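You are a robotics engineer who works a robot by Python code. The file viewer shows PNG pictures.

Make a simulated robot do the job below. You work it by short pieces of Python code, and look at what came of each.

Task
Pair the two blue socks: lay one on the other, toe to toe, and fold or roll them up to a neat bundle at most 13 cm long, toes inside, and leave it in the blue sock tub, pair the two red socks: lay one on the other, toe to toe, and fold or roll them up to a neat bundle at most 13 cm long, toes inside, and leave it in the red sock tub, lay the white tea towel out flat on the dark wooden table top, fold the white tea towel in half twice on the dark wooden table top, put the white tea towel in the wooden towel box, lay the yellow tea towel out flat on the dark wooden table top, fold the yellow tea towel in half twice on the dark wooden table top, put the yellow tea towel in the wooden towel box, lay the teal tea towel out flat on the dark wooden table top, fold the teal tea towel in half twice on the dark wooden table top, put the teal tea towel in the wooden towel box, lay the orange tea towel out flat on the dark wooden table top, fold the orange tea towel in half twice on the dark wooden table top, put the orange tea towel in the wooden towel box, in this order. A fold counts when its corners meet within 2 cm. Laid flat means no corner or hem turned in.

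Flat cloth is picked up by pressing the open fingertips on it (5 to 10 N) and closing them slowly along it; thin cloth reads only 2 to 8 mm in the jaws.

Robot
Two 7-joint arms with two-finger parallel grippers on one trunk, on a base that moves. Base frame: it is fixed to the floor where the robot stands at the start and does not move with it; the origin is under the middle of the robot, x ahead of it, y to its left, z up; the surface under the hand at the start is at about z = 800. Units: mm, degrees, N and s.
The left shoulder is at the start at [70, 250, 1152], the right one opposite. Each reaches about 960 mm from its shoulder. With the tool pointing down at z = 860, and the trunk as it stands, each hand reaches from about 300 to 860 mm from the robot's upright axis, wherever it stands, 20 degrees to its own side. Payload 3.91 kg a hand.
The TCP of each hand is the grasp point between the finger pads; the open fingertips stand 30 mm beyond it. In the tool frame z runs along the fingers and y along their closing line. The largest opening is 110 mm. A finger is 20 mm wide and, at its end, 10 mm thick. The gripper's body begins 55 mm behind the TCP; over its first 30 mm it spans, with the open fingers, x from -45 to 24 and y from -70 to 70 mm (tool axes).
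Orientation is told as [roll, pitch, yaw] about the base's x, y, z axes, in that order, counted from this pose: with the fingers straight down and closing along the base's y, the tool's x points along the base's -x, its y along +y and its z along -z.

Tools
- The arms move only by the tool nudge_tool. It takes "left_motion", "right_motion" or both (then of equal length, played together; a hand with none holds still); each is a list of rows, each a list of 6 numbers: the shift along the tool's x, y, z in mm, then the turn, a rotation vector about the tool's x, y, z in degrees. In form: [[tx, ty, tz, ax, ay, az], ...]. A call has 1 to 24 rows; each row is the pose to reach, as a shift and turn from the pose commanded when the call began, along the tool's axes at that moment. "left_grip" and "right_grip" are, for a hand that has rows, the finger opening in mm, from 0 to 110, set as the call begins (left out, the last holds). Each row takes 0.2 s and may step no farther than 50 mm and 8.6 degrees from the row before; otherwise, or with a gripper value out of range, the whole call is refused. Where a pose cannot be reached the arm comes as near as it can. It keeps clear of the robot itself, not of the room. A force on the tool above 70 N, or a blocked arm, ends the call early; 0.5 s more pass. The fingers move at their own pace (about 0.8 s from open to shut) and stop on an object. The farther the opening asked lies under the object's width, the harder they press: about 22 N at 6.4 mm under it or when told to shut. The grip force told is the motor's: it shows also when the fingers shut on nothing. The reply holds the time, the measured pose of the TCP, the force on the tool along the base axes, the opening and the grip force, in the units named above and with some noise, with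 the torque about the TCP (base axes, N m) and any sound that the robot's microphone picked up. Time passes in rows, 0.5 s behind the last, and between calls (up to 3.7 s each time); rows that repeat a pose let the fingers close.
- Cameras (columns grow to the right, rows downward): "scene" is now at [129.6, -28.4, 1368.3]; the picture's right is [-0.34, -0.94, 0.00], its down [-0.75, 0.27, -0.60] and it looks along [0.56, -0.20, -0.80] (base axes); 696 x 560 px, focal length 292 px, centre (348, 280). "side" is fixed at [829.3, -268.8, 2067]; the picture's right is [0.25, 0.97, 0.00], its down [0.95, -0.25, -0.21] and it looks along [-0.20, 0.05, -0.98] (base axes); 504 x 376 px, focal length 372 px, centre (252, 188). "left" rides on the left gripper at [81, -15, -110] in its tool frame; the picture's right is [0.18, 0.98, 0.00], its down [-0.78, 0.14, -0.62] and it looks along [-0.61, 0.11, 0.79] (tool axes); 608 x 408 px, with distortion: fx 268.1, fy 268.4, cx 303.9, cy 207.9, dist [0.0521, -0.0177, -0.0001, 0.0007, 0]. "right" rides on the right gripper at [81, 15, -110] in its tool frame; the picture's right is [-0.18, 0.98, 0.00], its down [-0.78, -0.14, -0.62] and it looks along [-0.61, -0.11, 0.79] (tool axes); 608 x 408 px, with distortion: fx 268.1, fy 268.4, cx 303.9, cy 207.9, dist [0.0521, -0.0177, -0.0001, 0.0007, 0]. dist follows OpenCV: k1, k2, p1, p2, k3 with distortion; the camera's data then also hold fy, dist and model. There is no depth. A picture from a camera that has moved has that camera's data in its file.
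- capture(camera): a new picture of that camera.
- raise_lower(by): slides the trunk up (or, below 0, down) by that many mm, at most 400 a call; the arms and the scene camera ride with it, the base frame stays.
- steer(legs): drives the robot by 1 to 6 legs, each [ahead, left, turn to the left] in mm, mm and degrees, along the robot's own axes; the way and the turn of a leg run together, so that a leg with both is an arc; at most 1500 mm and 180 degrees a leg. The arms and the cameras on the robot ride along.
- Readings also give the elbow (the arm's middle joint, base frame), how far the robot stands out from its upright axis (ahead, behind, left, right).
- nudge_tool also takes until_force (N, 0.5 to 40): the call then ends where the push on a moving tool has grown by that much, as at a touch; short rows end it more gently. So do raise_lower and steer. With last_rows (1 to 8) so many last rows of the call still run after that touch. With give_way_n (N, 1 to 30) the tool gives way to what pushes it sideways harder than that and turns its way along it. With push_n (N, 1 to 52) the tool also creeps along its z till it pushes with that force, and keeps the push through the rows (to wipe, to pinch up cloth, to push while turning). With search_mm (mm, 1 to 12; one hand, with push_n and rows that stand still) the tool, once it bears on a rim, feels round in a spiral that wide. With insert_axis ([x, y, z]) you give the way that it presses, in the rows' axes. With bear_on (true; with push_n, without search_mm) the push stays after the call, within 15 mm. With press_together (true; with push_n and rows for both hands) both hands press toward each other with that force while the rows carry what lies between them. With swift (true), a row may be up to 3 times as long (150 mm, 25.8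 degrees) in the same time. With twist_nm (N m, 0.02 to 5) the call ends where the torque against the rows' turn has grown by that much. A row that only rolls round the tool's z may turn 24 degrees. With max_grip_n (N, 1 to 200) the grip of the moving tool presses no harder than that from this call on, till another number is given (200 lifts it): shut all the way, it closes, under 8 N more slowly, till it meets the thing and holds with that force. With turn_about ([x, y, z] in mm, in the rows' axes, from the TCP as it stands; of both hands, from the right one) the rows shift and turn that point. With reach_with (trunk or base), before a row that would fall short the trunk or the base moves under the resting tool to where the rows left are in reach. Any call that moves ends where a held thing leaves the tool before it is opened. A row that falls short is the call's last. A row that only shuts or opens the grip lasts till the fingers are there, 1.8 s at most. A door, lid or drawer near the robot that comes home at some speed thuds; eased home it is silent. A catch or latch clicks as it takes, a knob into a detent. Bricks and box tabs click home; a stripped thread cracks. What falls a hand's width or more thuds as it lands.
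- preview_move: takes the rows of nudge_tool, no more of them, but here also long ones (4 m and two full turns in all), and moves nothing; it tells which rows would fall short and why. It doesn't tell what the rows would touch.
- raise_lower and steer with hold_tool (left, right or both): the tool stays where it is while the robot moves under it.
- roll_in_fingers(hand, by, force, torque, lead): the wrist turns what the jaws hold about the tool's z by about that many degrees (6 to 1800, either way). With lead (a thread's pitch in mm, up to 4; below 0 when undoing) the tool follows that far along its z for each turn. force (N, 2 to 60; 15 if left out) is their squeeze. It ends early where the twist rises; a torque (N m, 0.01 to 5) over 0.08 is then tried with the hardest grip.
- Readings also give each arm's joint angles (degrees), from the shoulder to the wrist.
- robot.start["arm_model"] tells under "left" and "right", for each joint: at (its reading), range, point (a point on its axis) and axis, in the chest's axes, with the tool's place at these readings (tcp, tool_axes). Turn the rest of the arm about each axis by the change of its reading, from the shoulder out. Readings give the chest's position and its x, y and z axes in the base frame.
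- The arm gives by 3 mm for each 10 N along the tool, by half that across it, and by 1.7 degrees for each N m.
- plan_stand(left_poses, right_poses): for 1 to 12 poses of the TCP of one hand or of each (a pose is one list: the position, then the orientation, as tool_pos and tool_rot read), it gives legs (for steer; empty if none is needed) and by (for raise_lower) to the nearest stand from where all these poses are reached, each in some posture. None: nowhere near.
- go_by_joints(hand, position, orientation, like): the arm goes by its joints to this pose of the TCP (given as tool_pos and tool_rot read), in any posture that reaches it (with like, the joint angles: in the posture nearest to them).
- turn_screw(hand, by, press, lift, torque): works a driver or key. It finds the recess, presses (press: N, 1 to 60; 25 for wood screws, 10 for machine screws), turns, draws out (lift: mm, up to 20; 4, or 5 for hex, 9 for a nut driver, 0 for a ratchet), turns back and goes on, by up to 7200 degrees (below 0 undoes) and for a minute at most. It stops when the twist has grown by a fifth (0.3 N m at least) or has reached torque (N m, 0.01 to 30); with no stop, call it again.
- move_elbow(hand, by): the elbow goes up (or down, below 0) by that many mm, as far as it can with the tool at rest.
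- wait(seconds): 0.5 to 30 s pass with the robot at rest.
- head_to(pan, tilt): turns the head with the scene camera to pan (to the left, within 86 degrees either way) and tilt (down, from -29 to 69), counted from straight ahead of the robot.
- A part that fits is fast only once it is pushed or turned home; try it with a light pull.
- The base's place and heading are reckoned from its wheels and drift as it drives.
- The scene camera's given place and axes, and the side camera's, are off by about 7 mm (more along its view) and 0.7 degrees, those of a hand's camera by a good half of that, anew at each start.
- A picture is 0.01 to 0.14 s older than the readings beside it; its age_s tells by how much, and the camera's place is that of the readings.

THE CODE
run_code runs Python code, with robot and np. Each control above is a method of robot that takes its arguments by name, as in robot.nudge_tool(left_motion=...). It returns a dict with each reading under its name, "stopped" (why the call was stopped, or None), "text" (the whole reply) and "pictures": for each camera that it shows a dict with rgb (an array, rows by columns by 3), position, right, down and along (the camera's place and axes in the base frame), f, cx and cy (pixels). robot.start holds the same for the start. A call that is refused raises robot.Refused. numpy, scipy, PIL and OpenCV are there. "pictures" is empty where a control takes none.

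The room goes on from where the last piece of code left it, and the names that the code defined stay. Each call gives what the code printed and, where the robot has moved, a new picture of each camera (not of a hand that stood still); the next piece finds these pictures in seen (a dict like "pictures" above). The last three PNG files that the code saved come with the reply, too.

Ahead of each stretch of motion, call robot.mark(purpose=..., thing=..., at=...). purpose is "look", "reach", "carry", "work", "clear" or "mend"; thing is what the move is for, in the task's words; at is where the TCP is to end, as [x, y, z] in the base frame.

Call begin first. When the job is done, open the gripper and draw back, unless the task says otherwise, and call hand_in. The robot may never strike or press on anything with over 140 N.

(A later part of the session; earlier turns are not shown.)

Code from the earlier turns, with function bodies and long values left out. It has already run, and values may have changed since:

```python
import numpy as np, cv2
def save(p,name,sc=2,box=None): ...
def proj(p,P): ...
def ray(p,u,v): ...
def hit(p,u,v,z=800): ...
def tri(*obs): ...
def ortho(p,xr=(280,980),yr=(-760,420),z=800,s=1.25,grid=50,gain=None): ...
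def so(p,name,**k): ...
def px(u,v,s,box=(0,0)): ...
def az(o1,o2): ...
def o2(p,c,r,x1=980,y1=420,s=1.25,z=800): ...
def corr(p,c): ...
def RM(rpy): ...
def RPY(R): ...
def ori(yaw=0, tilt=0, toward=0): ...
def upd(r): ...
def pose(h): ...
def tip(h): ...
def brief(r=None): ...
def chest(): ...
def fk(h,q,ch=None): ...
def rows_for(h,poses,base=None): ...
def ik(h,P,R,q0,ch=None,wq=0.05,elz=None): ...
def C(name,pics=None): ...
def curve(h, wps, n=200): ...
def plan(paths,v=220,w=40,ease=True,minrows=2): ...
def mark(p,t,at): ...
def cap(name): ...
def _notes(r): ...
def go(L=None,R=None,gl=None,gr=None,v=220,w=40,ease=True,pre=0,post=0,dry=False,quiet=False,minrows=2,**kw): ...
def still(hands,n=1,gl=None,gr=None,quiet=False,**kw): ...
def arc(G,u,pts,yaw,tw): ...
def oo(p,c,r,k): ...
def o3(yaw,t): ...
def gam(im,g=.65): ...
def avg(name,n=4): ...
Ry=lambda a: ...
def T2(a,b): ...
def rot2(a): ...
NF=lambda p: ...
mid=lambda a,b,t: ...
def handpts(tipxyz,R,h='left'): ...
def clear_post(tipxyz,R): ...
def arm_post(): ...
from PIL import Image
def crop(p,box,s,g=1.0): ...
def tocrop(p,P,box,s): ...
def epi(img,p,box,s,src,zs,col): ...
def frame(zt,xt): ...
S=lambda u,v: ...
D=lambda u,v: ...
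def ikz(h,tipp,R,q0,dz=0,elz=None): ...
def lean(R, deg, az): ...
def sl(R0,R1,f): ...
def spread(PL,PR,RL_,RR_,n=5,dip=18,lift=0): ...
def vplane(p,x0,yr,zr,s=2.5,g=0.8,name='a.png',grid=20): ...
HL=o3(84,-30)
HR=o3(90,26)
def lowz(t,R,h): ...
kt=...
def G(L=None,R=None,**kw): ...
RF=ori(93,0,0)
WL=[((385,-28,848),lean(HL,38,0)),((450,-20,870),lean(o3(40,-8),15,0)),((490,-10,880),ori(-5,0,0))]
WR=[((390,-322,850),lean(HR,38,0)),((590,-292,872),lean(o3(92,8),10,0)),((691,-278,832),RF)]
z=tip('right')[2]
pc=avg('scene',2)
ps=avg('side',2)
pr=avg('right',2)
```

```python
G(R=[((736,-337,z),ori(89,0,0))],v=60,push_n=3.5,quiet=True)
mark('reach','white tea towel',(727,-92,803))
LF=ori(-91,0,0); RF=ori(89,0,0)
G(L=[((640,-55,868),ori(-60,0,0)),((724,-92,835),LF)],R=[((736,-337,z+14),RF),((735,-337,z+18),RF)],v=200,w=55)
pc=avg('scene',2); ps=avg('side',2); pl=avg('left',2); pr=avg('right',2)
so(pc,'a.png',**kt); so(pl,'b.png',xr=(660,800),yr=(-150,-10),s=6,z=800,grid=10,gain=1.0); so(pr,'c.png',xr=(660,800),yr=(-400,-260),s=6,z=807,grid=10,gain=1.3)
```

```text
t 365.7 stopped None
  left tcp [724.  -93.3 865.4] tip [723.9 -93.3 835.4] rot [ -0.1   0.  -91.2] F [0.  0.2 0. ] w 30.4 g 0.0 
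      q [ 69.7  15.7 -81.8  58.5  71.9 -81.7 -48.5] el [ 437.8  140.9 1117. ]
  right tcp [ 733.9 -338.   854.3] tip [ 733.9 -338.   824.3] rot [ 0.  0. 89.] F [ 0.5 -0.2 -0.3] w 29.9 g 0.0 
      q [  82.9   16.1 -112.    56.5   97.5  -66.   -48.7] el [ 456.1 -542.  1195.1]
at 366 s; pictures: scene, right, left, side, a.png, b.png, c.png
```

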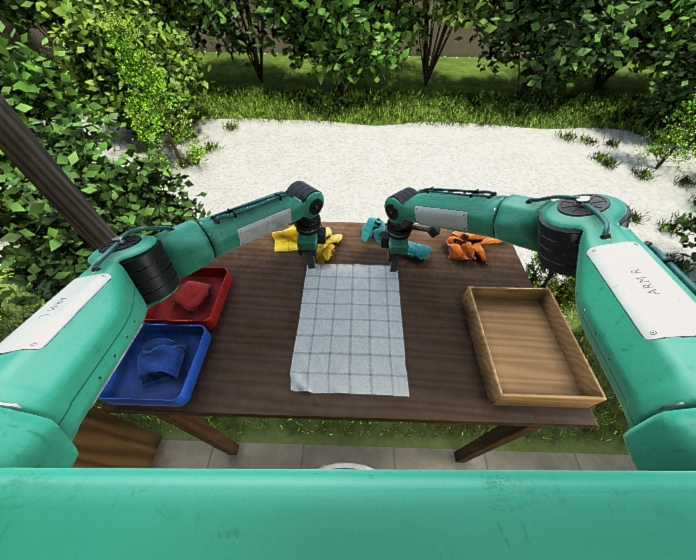

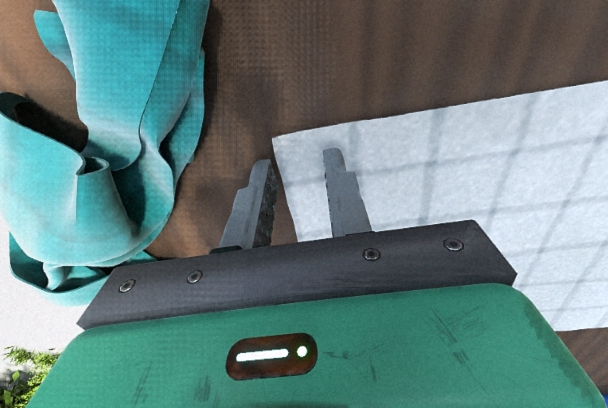

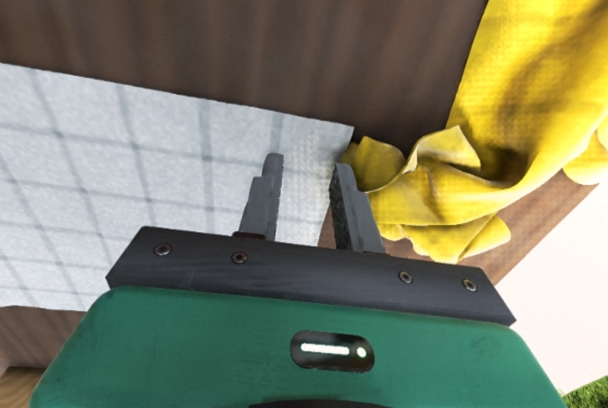

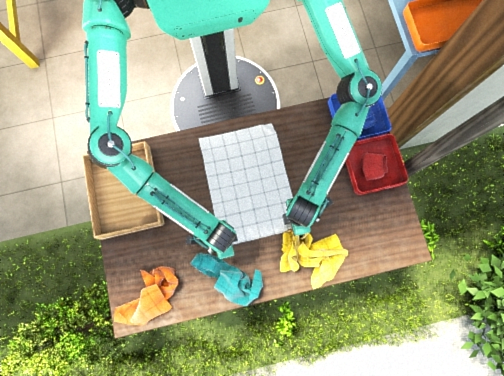

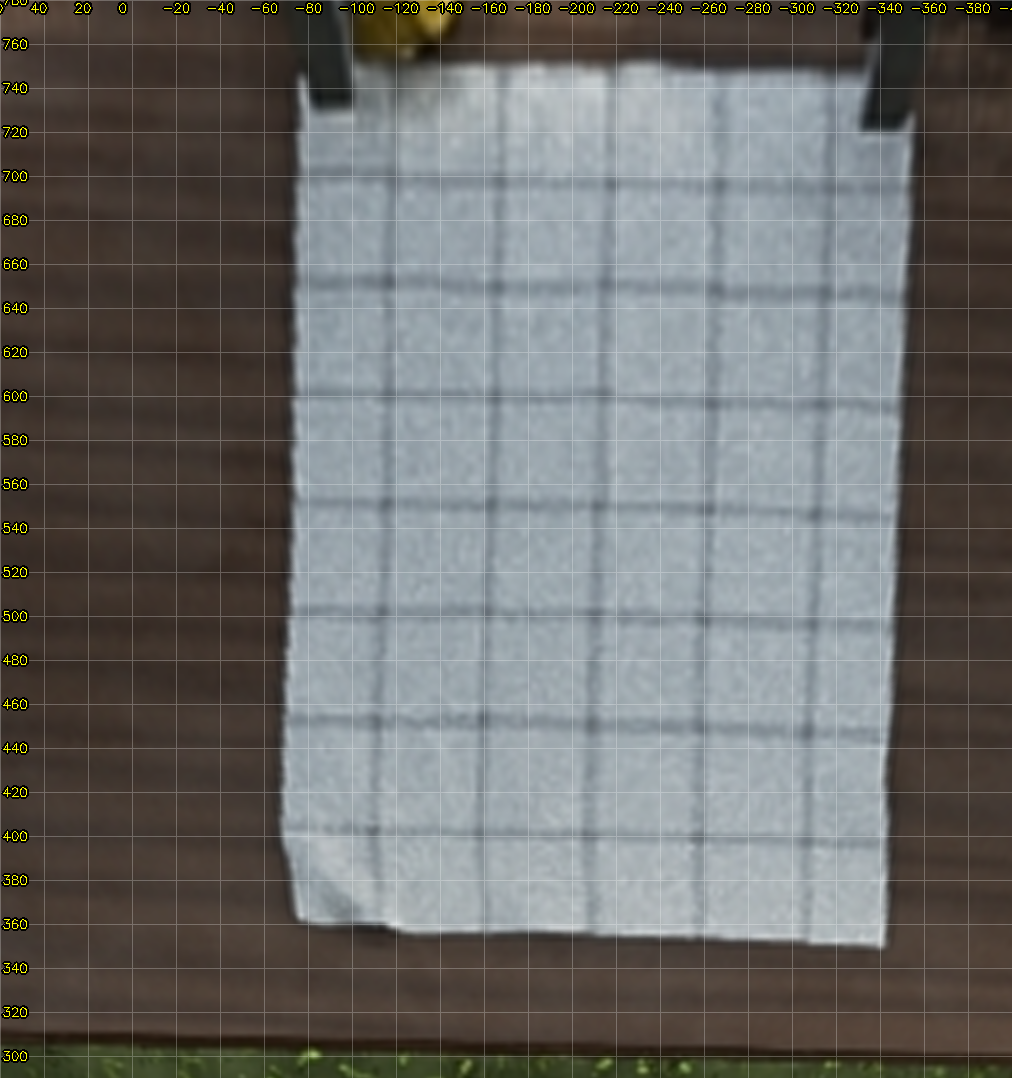

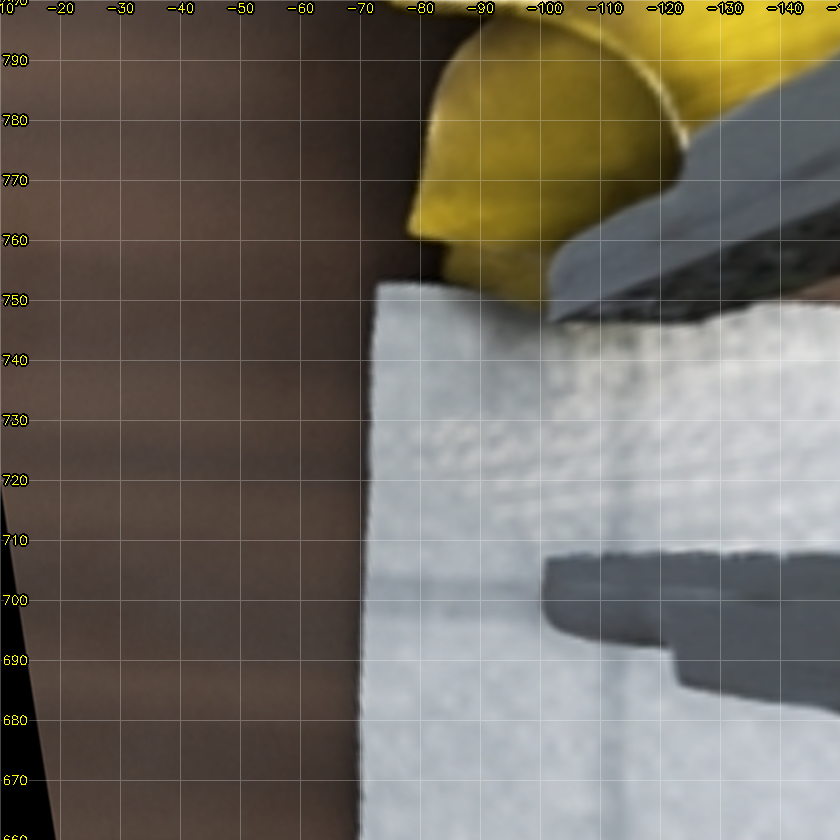

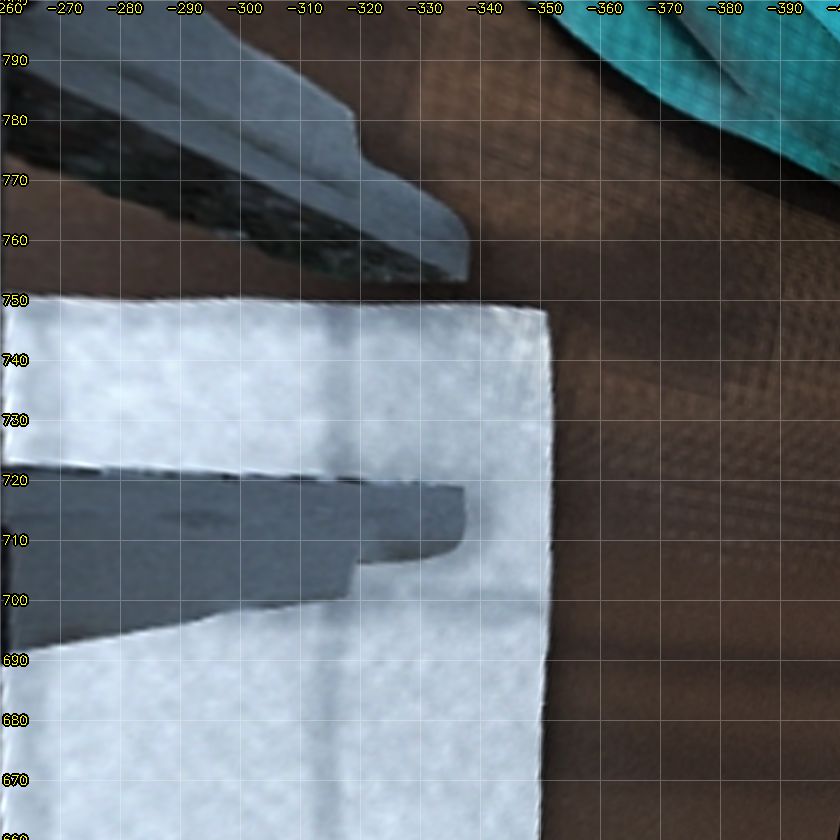

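```python
pc=avg('scene',8); ps=avg('side',8)
kk=dict(xr=(330,450),yr=(-170,-40),s=7,z=801,grid=10)
so(pc,'a.png',gain=1.6,**kk); so(ps,'b.png',gain=2.2,**kk)
```

```text
at 366 s; pictures: a.png, b.png
```

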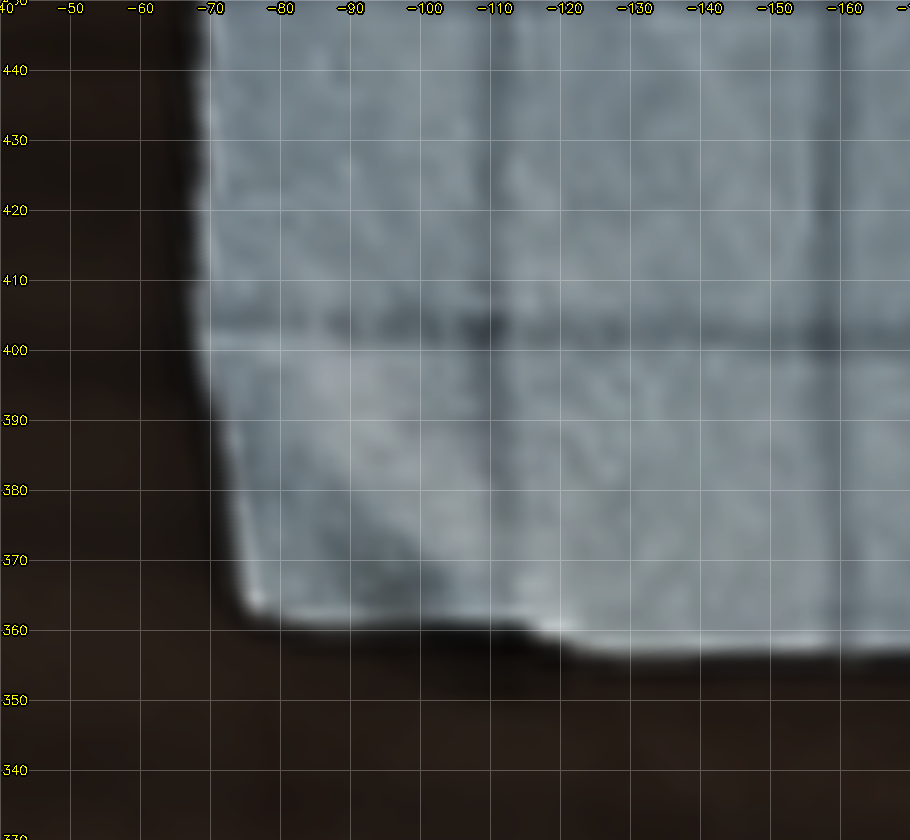

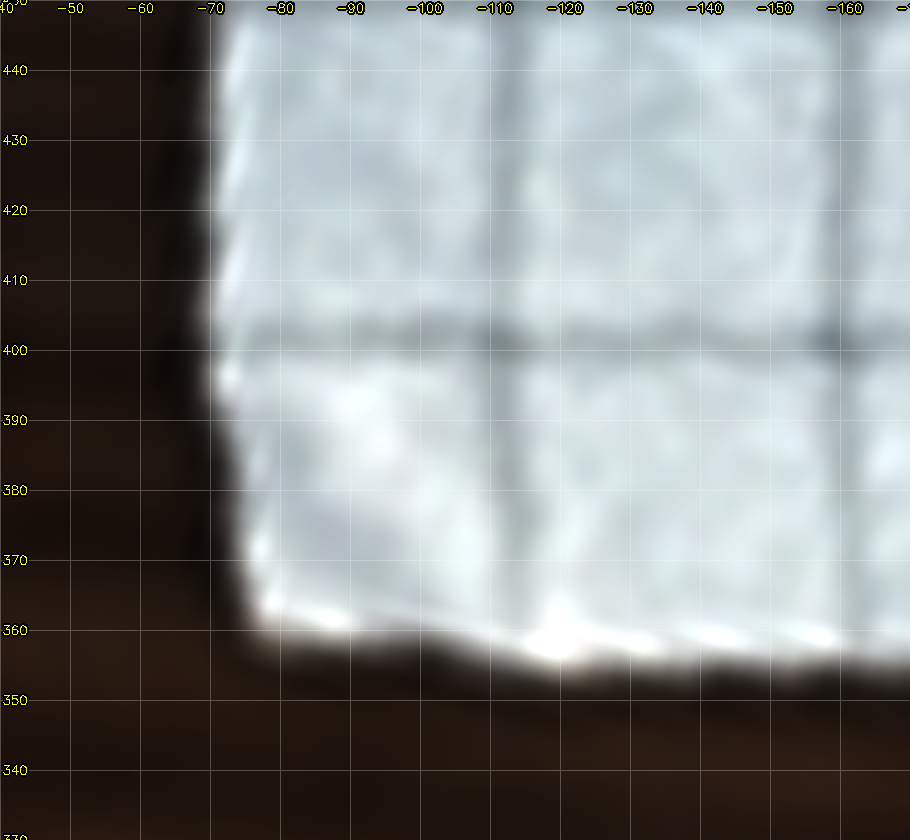

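```python
mark('reach','white tea towel',(741,-90,803))
G(L=[((724,-90,815),LF),((729,-90,810),LF),((741,-89.5,809.5),LF)],R=[((736,-335,820),RF),((737,-335,816),RF),((738,-334.5,814),RF)],v=60,gl=27,gr=27,quiet=True)
r=go(L=[((741,-89.5,798),LF)],R=[((738,-334.5,802.5),RF)],v=25,ease=False,until_force=2.5,quiet=True)
still(['left','right'],3,push_n=6)
p1=cap('left'); p2=cap('right')
still(['left','right'],5,gl=0,gr=0,push_n=6)
pl=cap('left'); pr=cap('right')
def duo(ps_,name,box=(200,70,420,250),s=2.6,g=1.0): Image.fromarray(np.hstack([crop(p,box,s,g) for p in ps_])).save(name)
duo([p1,p2],'a.png'); duo([pl,pr],'b.png')
```

```text
NOTE ["stopped in row 3 (right hand): the force on the tool changed by as much as was asked; the commanded pose now lies on the row's line, as far along as the tool got"]
t 369.1 stopped None
  left tcp [741.2 -89.2 832.3] tip [741.4 -89.3 802.3] rot [  0.4  -0.1 -90.7] F [-0.5  0.7  4.4] w 27.3 g 0.1 
      q [ 67.8  12.1 -81.5  49.4  70.7 -78.2 -53.1] el [ 437.9  115.9 1104. ]
  right tcp [ 738.3 -334.9  838.4] tip [ 738.3 -334.9  808.4] rot [ 0.  0. 89.] F [-0.7 -0.2  6.3] w 27.3 g 0.6 
      q [  80.7   14.3 -111.3   52.5   97.2  -65.7  -50.6] el [ 456. -529. 1180.]
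t 370.5 stopped None
  left tcp [741.8 -89.1 831.2] tip [741.9 -89.2 801.2] rot [  0.1  -0.1 -91.1] F [0.9 0.7 6.2] w 0.0 g 16.2 
      q [ 67.8  11.9 -81.4  48.9  70.9 -78.3 -53.9] el [ 438.1  115.  1103.9]
  right tcp [ 738.8 -334.5  838.7] tip [ 738.9 -334.5  808.7] rot [-0.1  0.  89. ] F [ 0.8 -0.5  5.8] w 1.0 g 21.6 
      q [  80.8   14.3 -111.3   52.5   97.1  -65.7  -50.5] el [ 456. -529. 1180.]
at 371 s; pictures: scene, right, left, side, a.png, b.png
```

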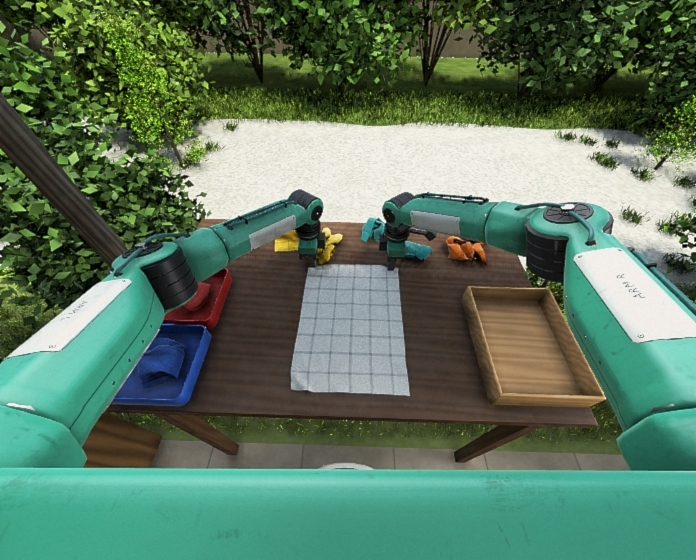

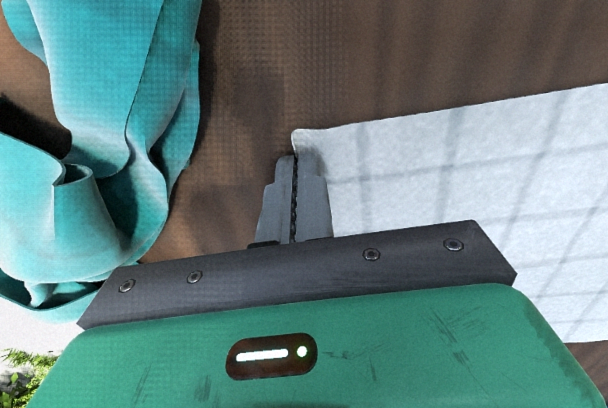

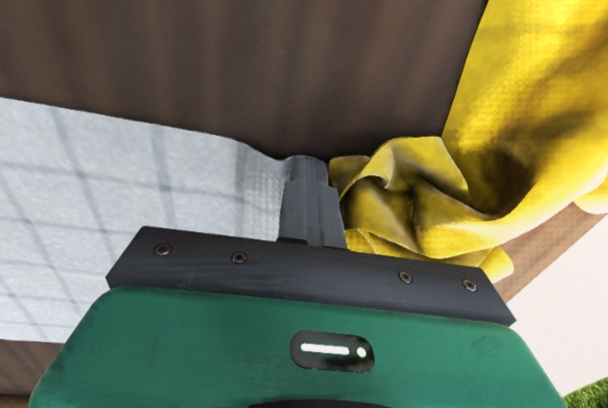

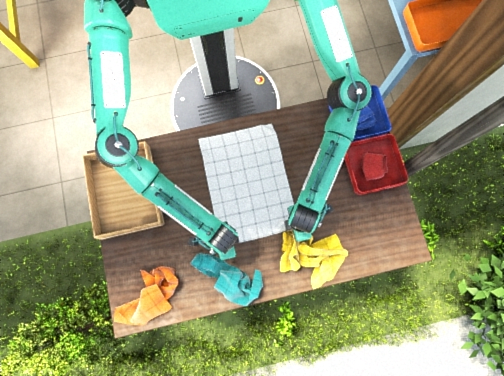

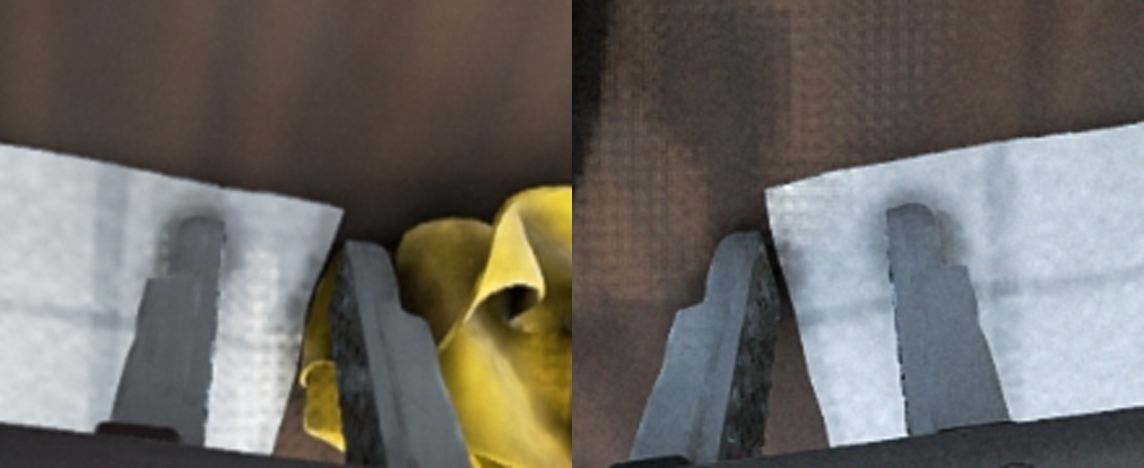

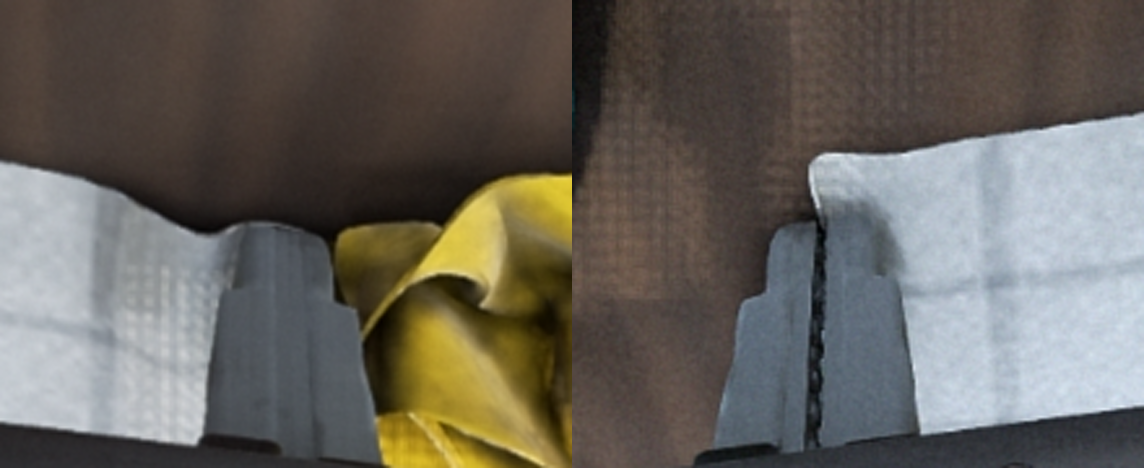

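```python
mark('mend','white tea towel',(728,-88,828))
G(L=[((738,-89,818),LF),((728,-88,830),LF)],v=80)
pl=avg('left',2); pc=avg('scene',2)
save(pl,'a.png',4,(170,60,470,260)); so(pl,'b.png',xr=(660,800),yr=(-150,-10),s=6,z=802,grid=10,gain=1.0); so(pc,'c.png',**kt)
```

```text
t 371.7 stopped None
  left tcp [726.9 -88.3 857.7] tip [726.9 -88.4 827.7] rot [  0.   -0.1 -91.2] F [0.1 0.2 0.1] w 0.0 g 15.8 
      q [ 68.7  15.5 -80.7  57.1  70.8 -81.4 -49.8] el [ 435.9  139.  1110.8]
  right tcp [ 738.7 -334.5  838.8] tip [ 738.7 -334.5  808.8] rot [ 0.  0. 89.] F [ 0.4 -0.4  6.6] w 1.0 g 21.7 
      q [  80.8   14.3 -111.3   52.6   97.1  -65.7  -50.5] el [ 456.1 -529.  1180.9]
at 372 s; pictures: scene, left, side, a.png, b.png, c.png
```

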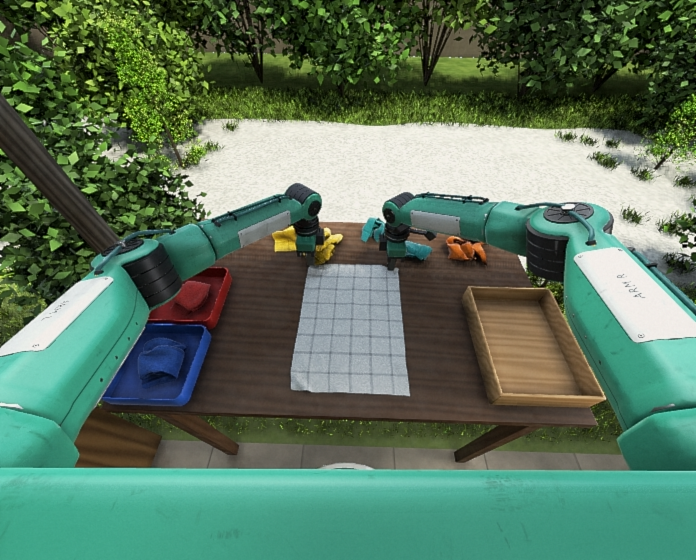

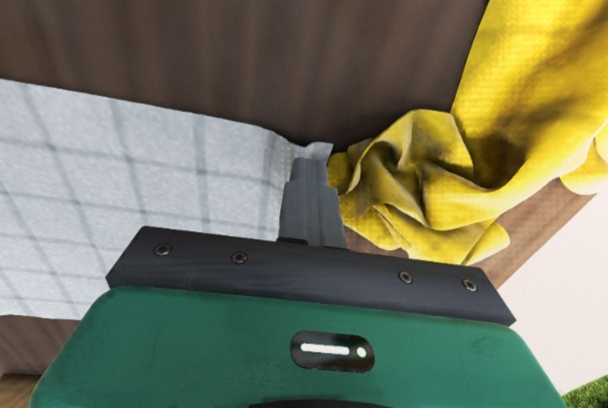

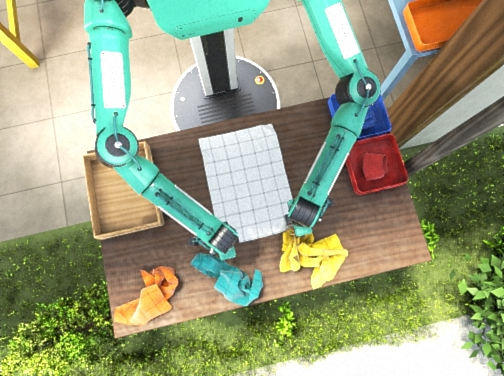

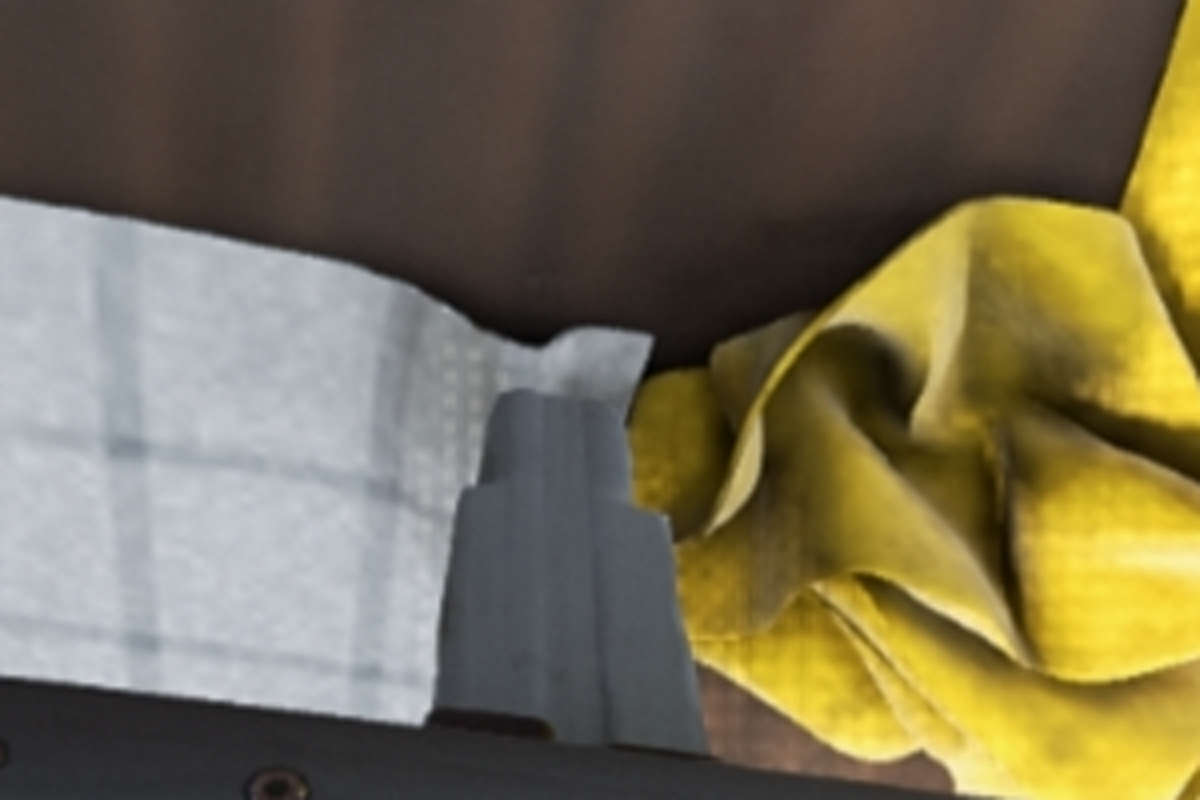

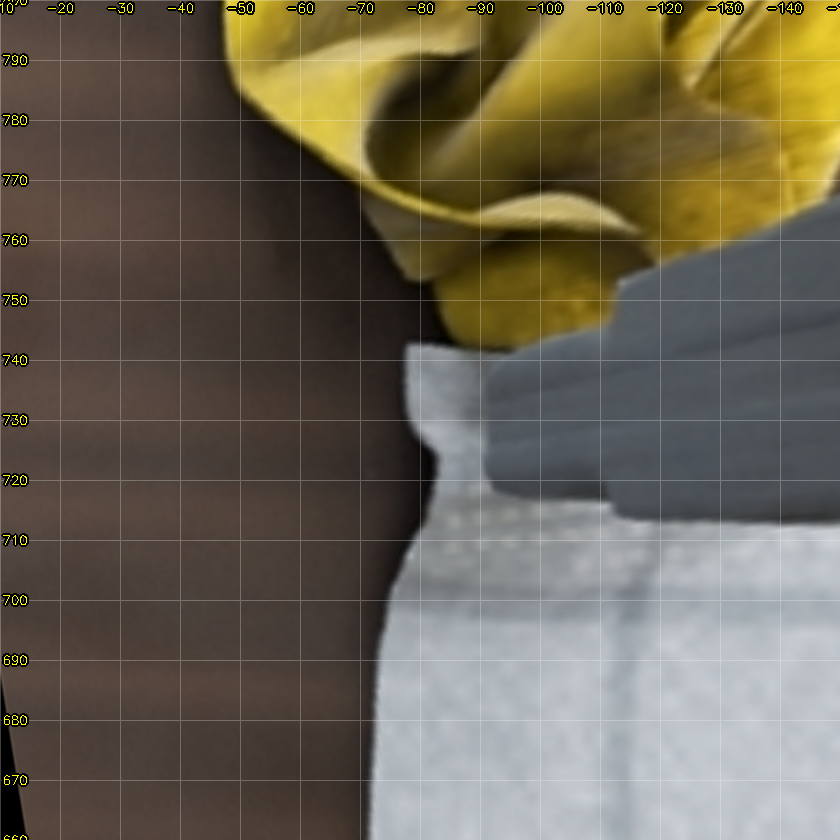

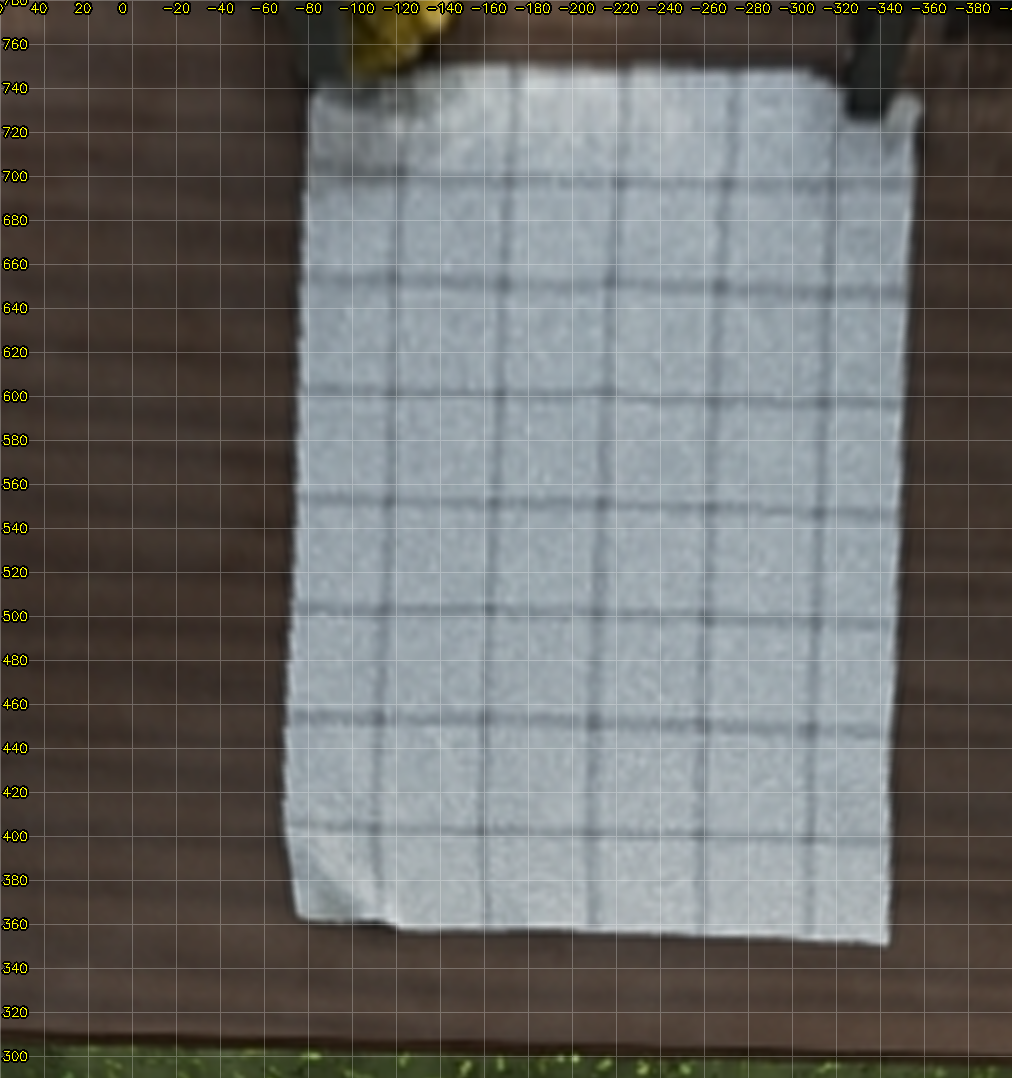

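```python
Lt=ori(-91,12,0); s12,c12=np.sin(np.radians(12)),np.cos(np.radians(12))
G(L=[((721,-90.5,818),Lt)],v=60,quiet=True)
p0=cap('left')
r=go(L=[((721,-90.5,798),Lt)],v=25,ease=False,until_force=2.5)
z=tip('left')[2]
go(L=[((706,-90.5,z),Lt),((706,-90.5,z+2.6),Lt)],v=50,push_n=3.5,quiet=True) if False else go(L=[((706,-90.5,z),Lt)],v=50,push_n=3,quiet=True)
go(L=[((706,-90.5,z+2.8),Lt)],gl=27,v=20,quiet=True)
go(L=[((706,-90.5,z-2.3),LF)],v=30,w=25,push_n=5)
pl=avg('left',2); duo([p0,pl],'a.png')
```

```text
NOTE ["stopped in row 4 (left hand): the force on the tool changed by as much as was asked; the commanded pose now lies on the row's line, as far along as the tool got"]
t 374.2 stopped stopped in row 4 (left hand): the force on the tool changed by as much as was asked; the commanded pose now lies on the row's line, as far along as the tool got
  left tcp [715.5 -90.8 831.1] tip [721.6 -90.8 801.7] rot [ 11.8   0.2 -91.1] F [0.1 0.4 1.6] w 0.0 g 16.4 
      q [ 65.3  20.1 -83.1  68.5  59.5 -72.1 -40. ] el [ 419.   169.9 1093.2]
  right tcp [ 739.  -334.3  839.1] tip [ 738.9 -334.3  809.1] rot [ 0.1  0.  89. ] F [ 0.  -0.1  0.8] w 1.0 g 22.2 
      q [  80.8   14.3 -111.2   52.6   97.2  -65.9  -50.5] el [ 456.1 -529.  1180.9]
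t 377.4 stopped None
  left tcp [705.6 -90.7 830. ] tip [705.5 -90.8 800. ] rot [ -0.1  -0.1 -91.1] F [ 0.5 -0.6  3. ] w 26.8 g 0.0 
      q [ 65.7  16.8 -80.9  60.7  68.7 -80.  -47.2] el [ 426.   147.9 1093.1]
  right tcp [ 738.9 -334.5  839.1] tip [ 738.8 -334.5  809.1] rot [ 0.1  0.  89. ] F [0.1 0.5 0.8] w 1.0 g 21.7 
      q [  80.8   14.3 -111.2   52.6   97.2  -65.9  -50.5] el [ 456.1 -529.  1180.9]
at 377 s; pictures: scene, left, side, a.png
```

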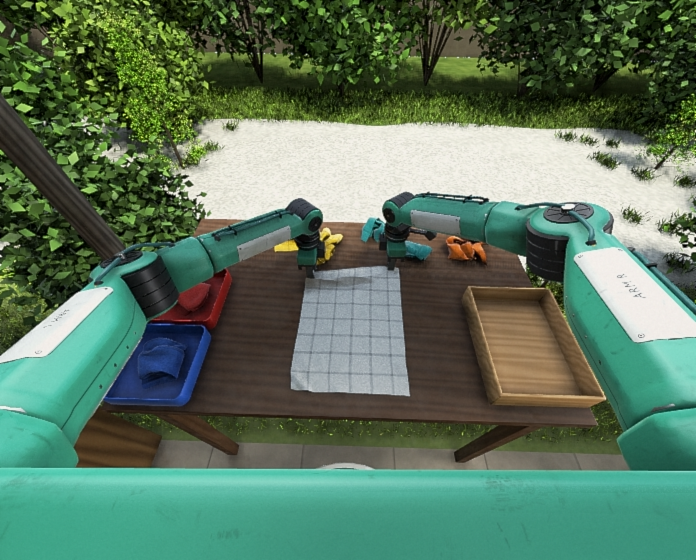

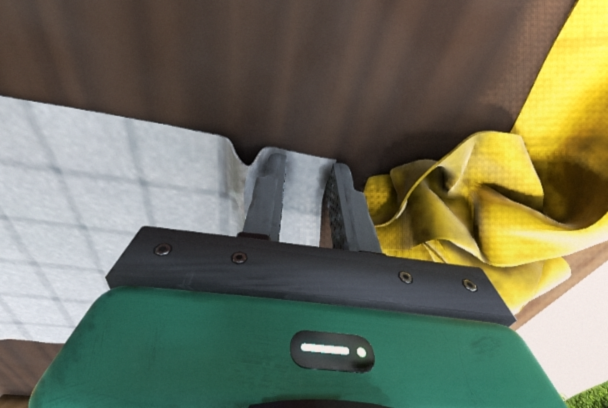

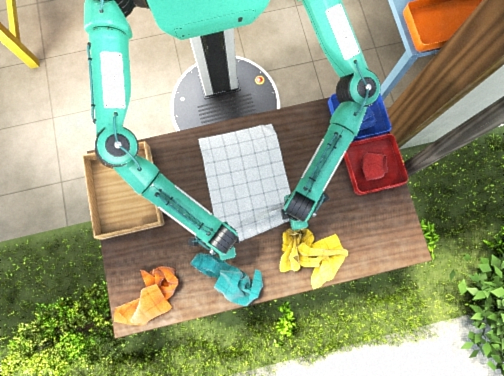

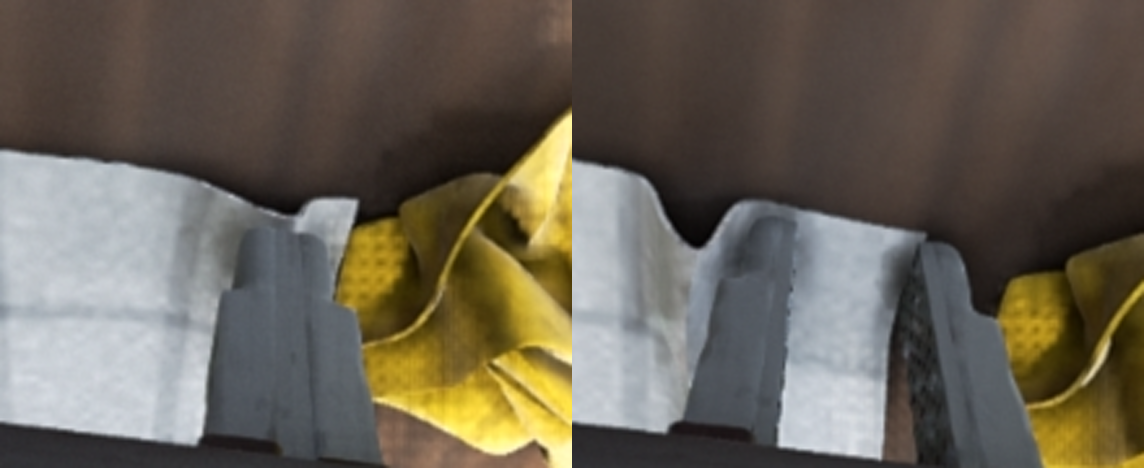

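```python
still(['left'],2,push_n=6,quiet=True)
still(['left'],5,gl=0,push_n=6)
pl=cap('left'); pr=cap('right'); duo([pl,pr],'a.png')
pc=avg('scene',3); so(pc,'b.png',**kt)
```

```text
t 384.0 stopped None
  left tcp [705.8 -90.4 829.8] tip [705.6 -90.4 799.8] rot [ -0.3  -0.1 -91. ] F [-1.1  0.6  8. ] w 0.0 g 2.6 
      q [ 65.6  16.6 -80.8  60.3  68.8 -80.2 -47.4] el [ 425.9  147.3 1093. ]
  right tcp [ 738.7 -334.4  839.2] tip [ 738.6 -334.4  809.2] rot [ 0.1  0.  89. ] F [0.3 0.1 0.2] w 1.0 g 22.4 
      q [  80.8   14.3 -111.2   52.5   97.2  -65.9  -50.6] el [ 456.1 -529.  1180.9]
at 384 s; pictures: scene, left, side, a.png, b.png
```

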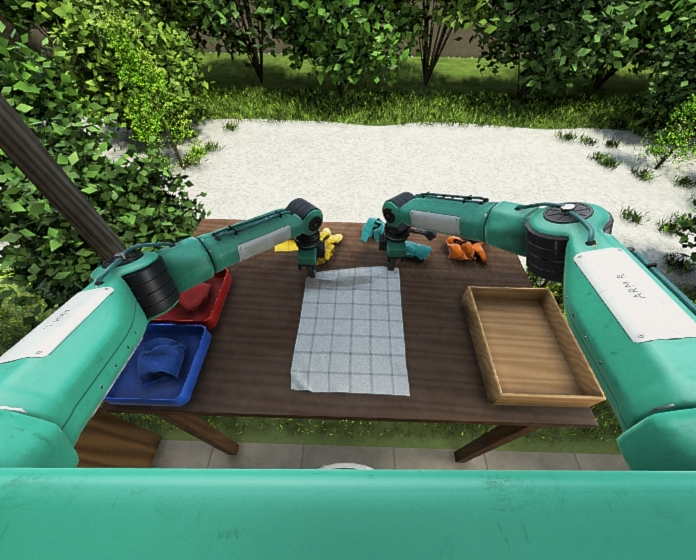

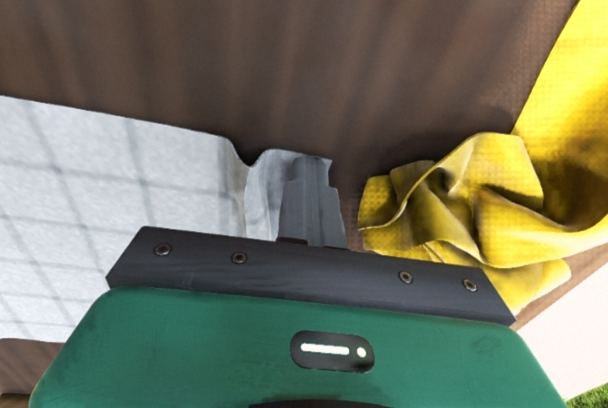

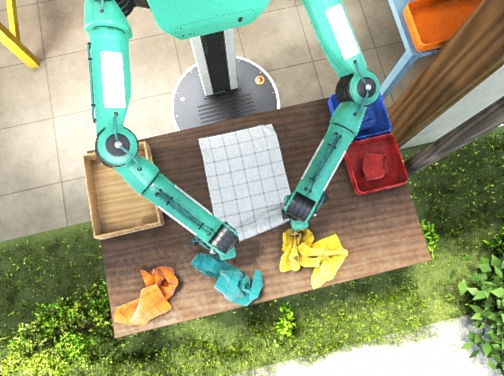

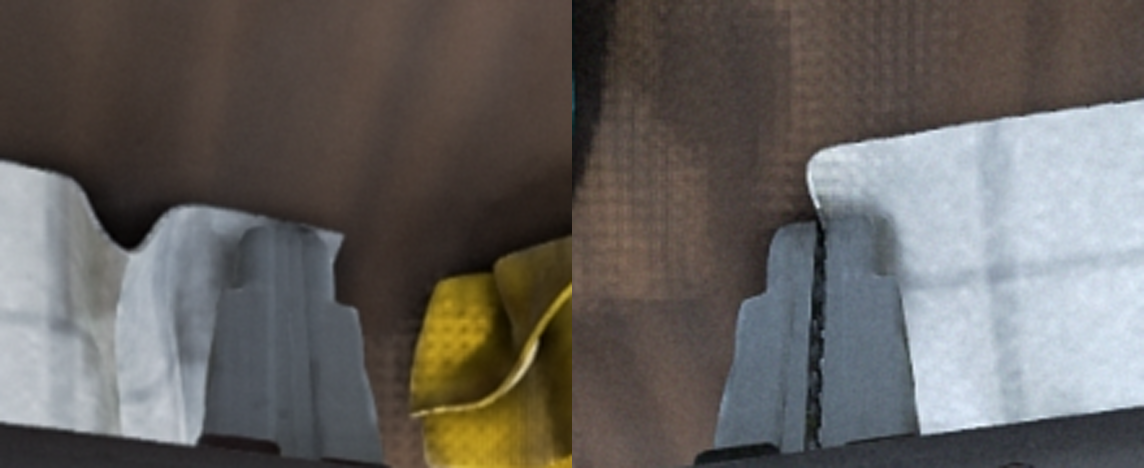

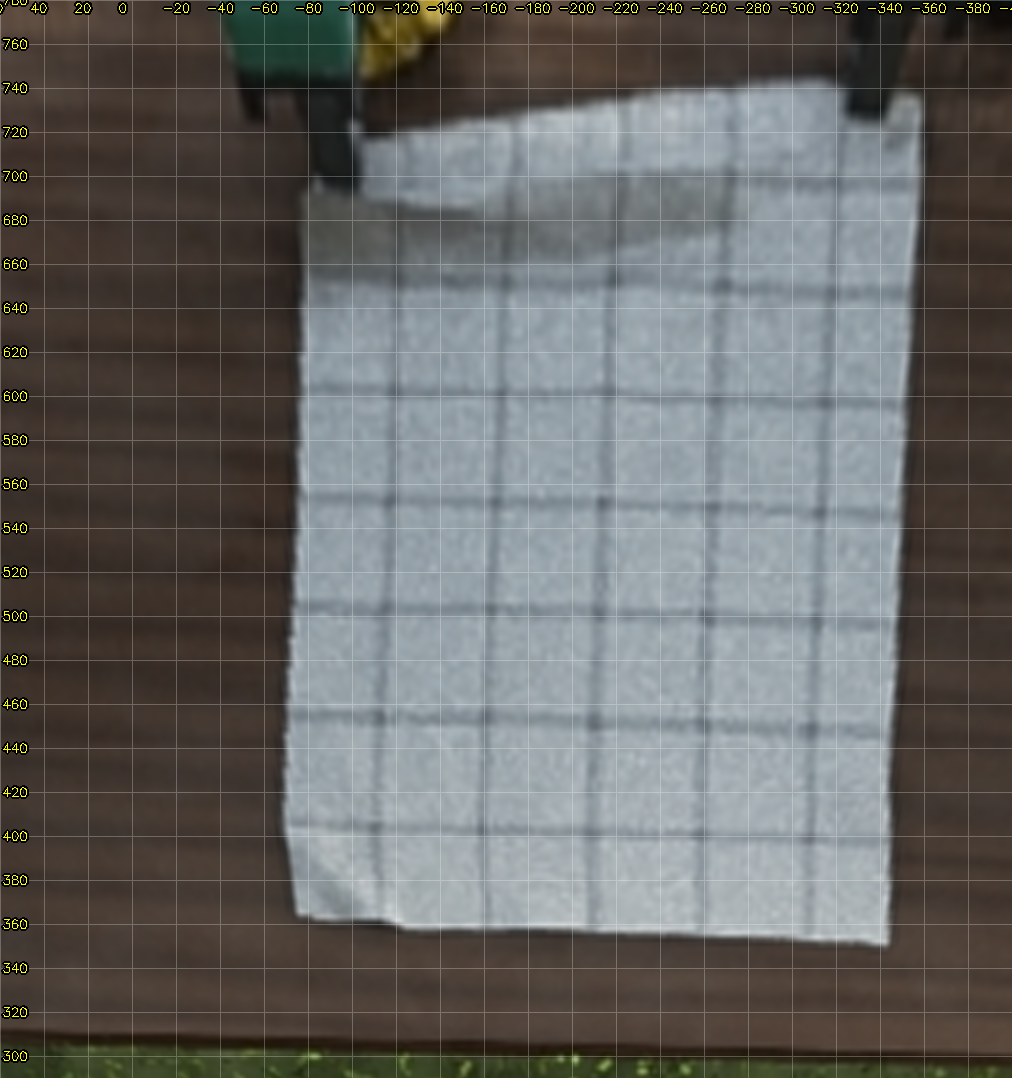

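```python
go(L=[((706,-91,808),LF)],v=60,quiet=True)
go(L=[((709.5,-92,808),LF)],gl=33,v=40,quiet=True)
pl=cap('left'); so(pl,'b.png',xr=(660,800),yr=(-150,-10),s=6,z=800,grid=10,gain=1.0)
r=go(L=[((709.5,-92,797),LF)],v=25,ease=False,until_force=2.5,quiet=True)
still(['left'],2,push_n=6)
p1=cap('left'); duo([pl,p1],'a.png')
```

```text
NOTE ["stopped in row 3 (left hand): the force on the tool changed by as much as was asked; the commanded pose now lies on the row's line, as far along as the tool got"]
t 387.4 stopped None
  left tcp [709.3 -92.6 829.7] tip [709.3 -92.4 799.7] rot [  0.    0.4 -91. ] F [-0.2  0.6  4.1] w 33.0 g 0.3 
      q [ 65.7  15.9 -80.6  59.2  68.1 -80.3 -47.6] el [ 428.   142.  1092.9]
  right tcp [ 738.9 -334.5  839.3] tip [ 738.8 -334.5  809.3] rot [ 0.1  0.  89. ] F [0.6 0.1 0. ] w 1.0 g 22.3 
      q [  80.8   14.3 -111.2   52.6   97.2  -65.9  -50.5] el [ 456.1 -529.  1180.9]
at 387 s; pictures: scene, left, side, b.png, a.png
```

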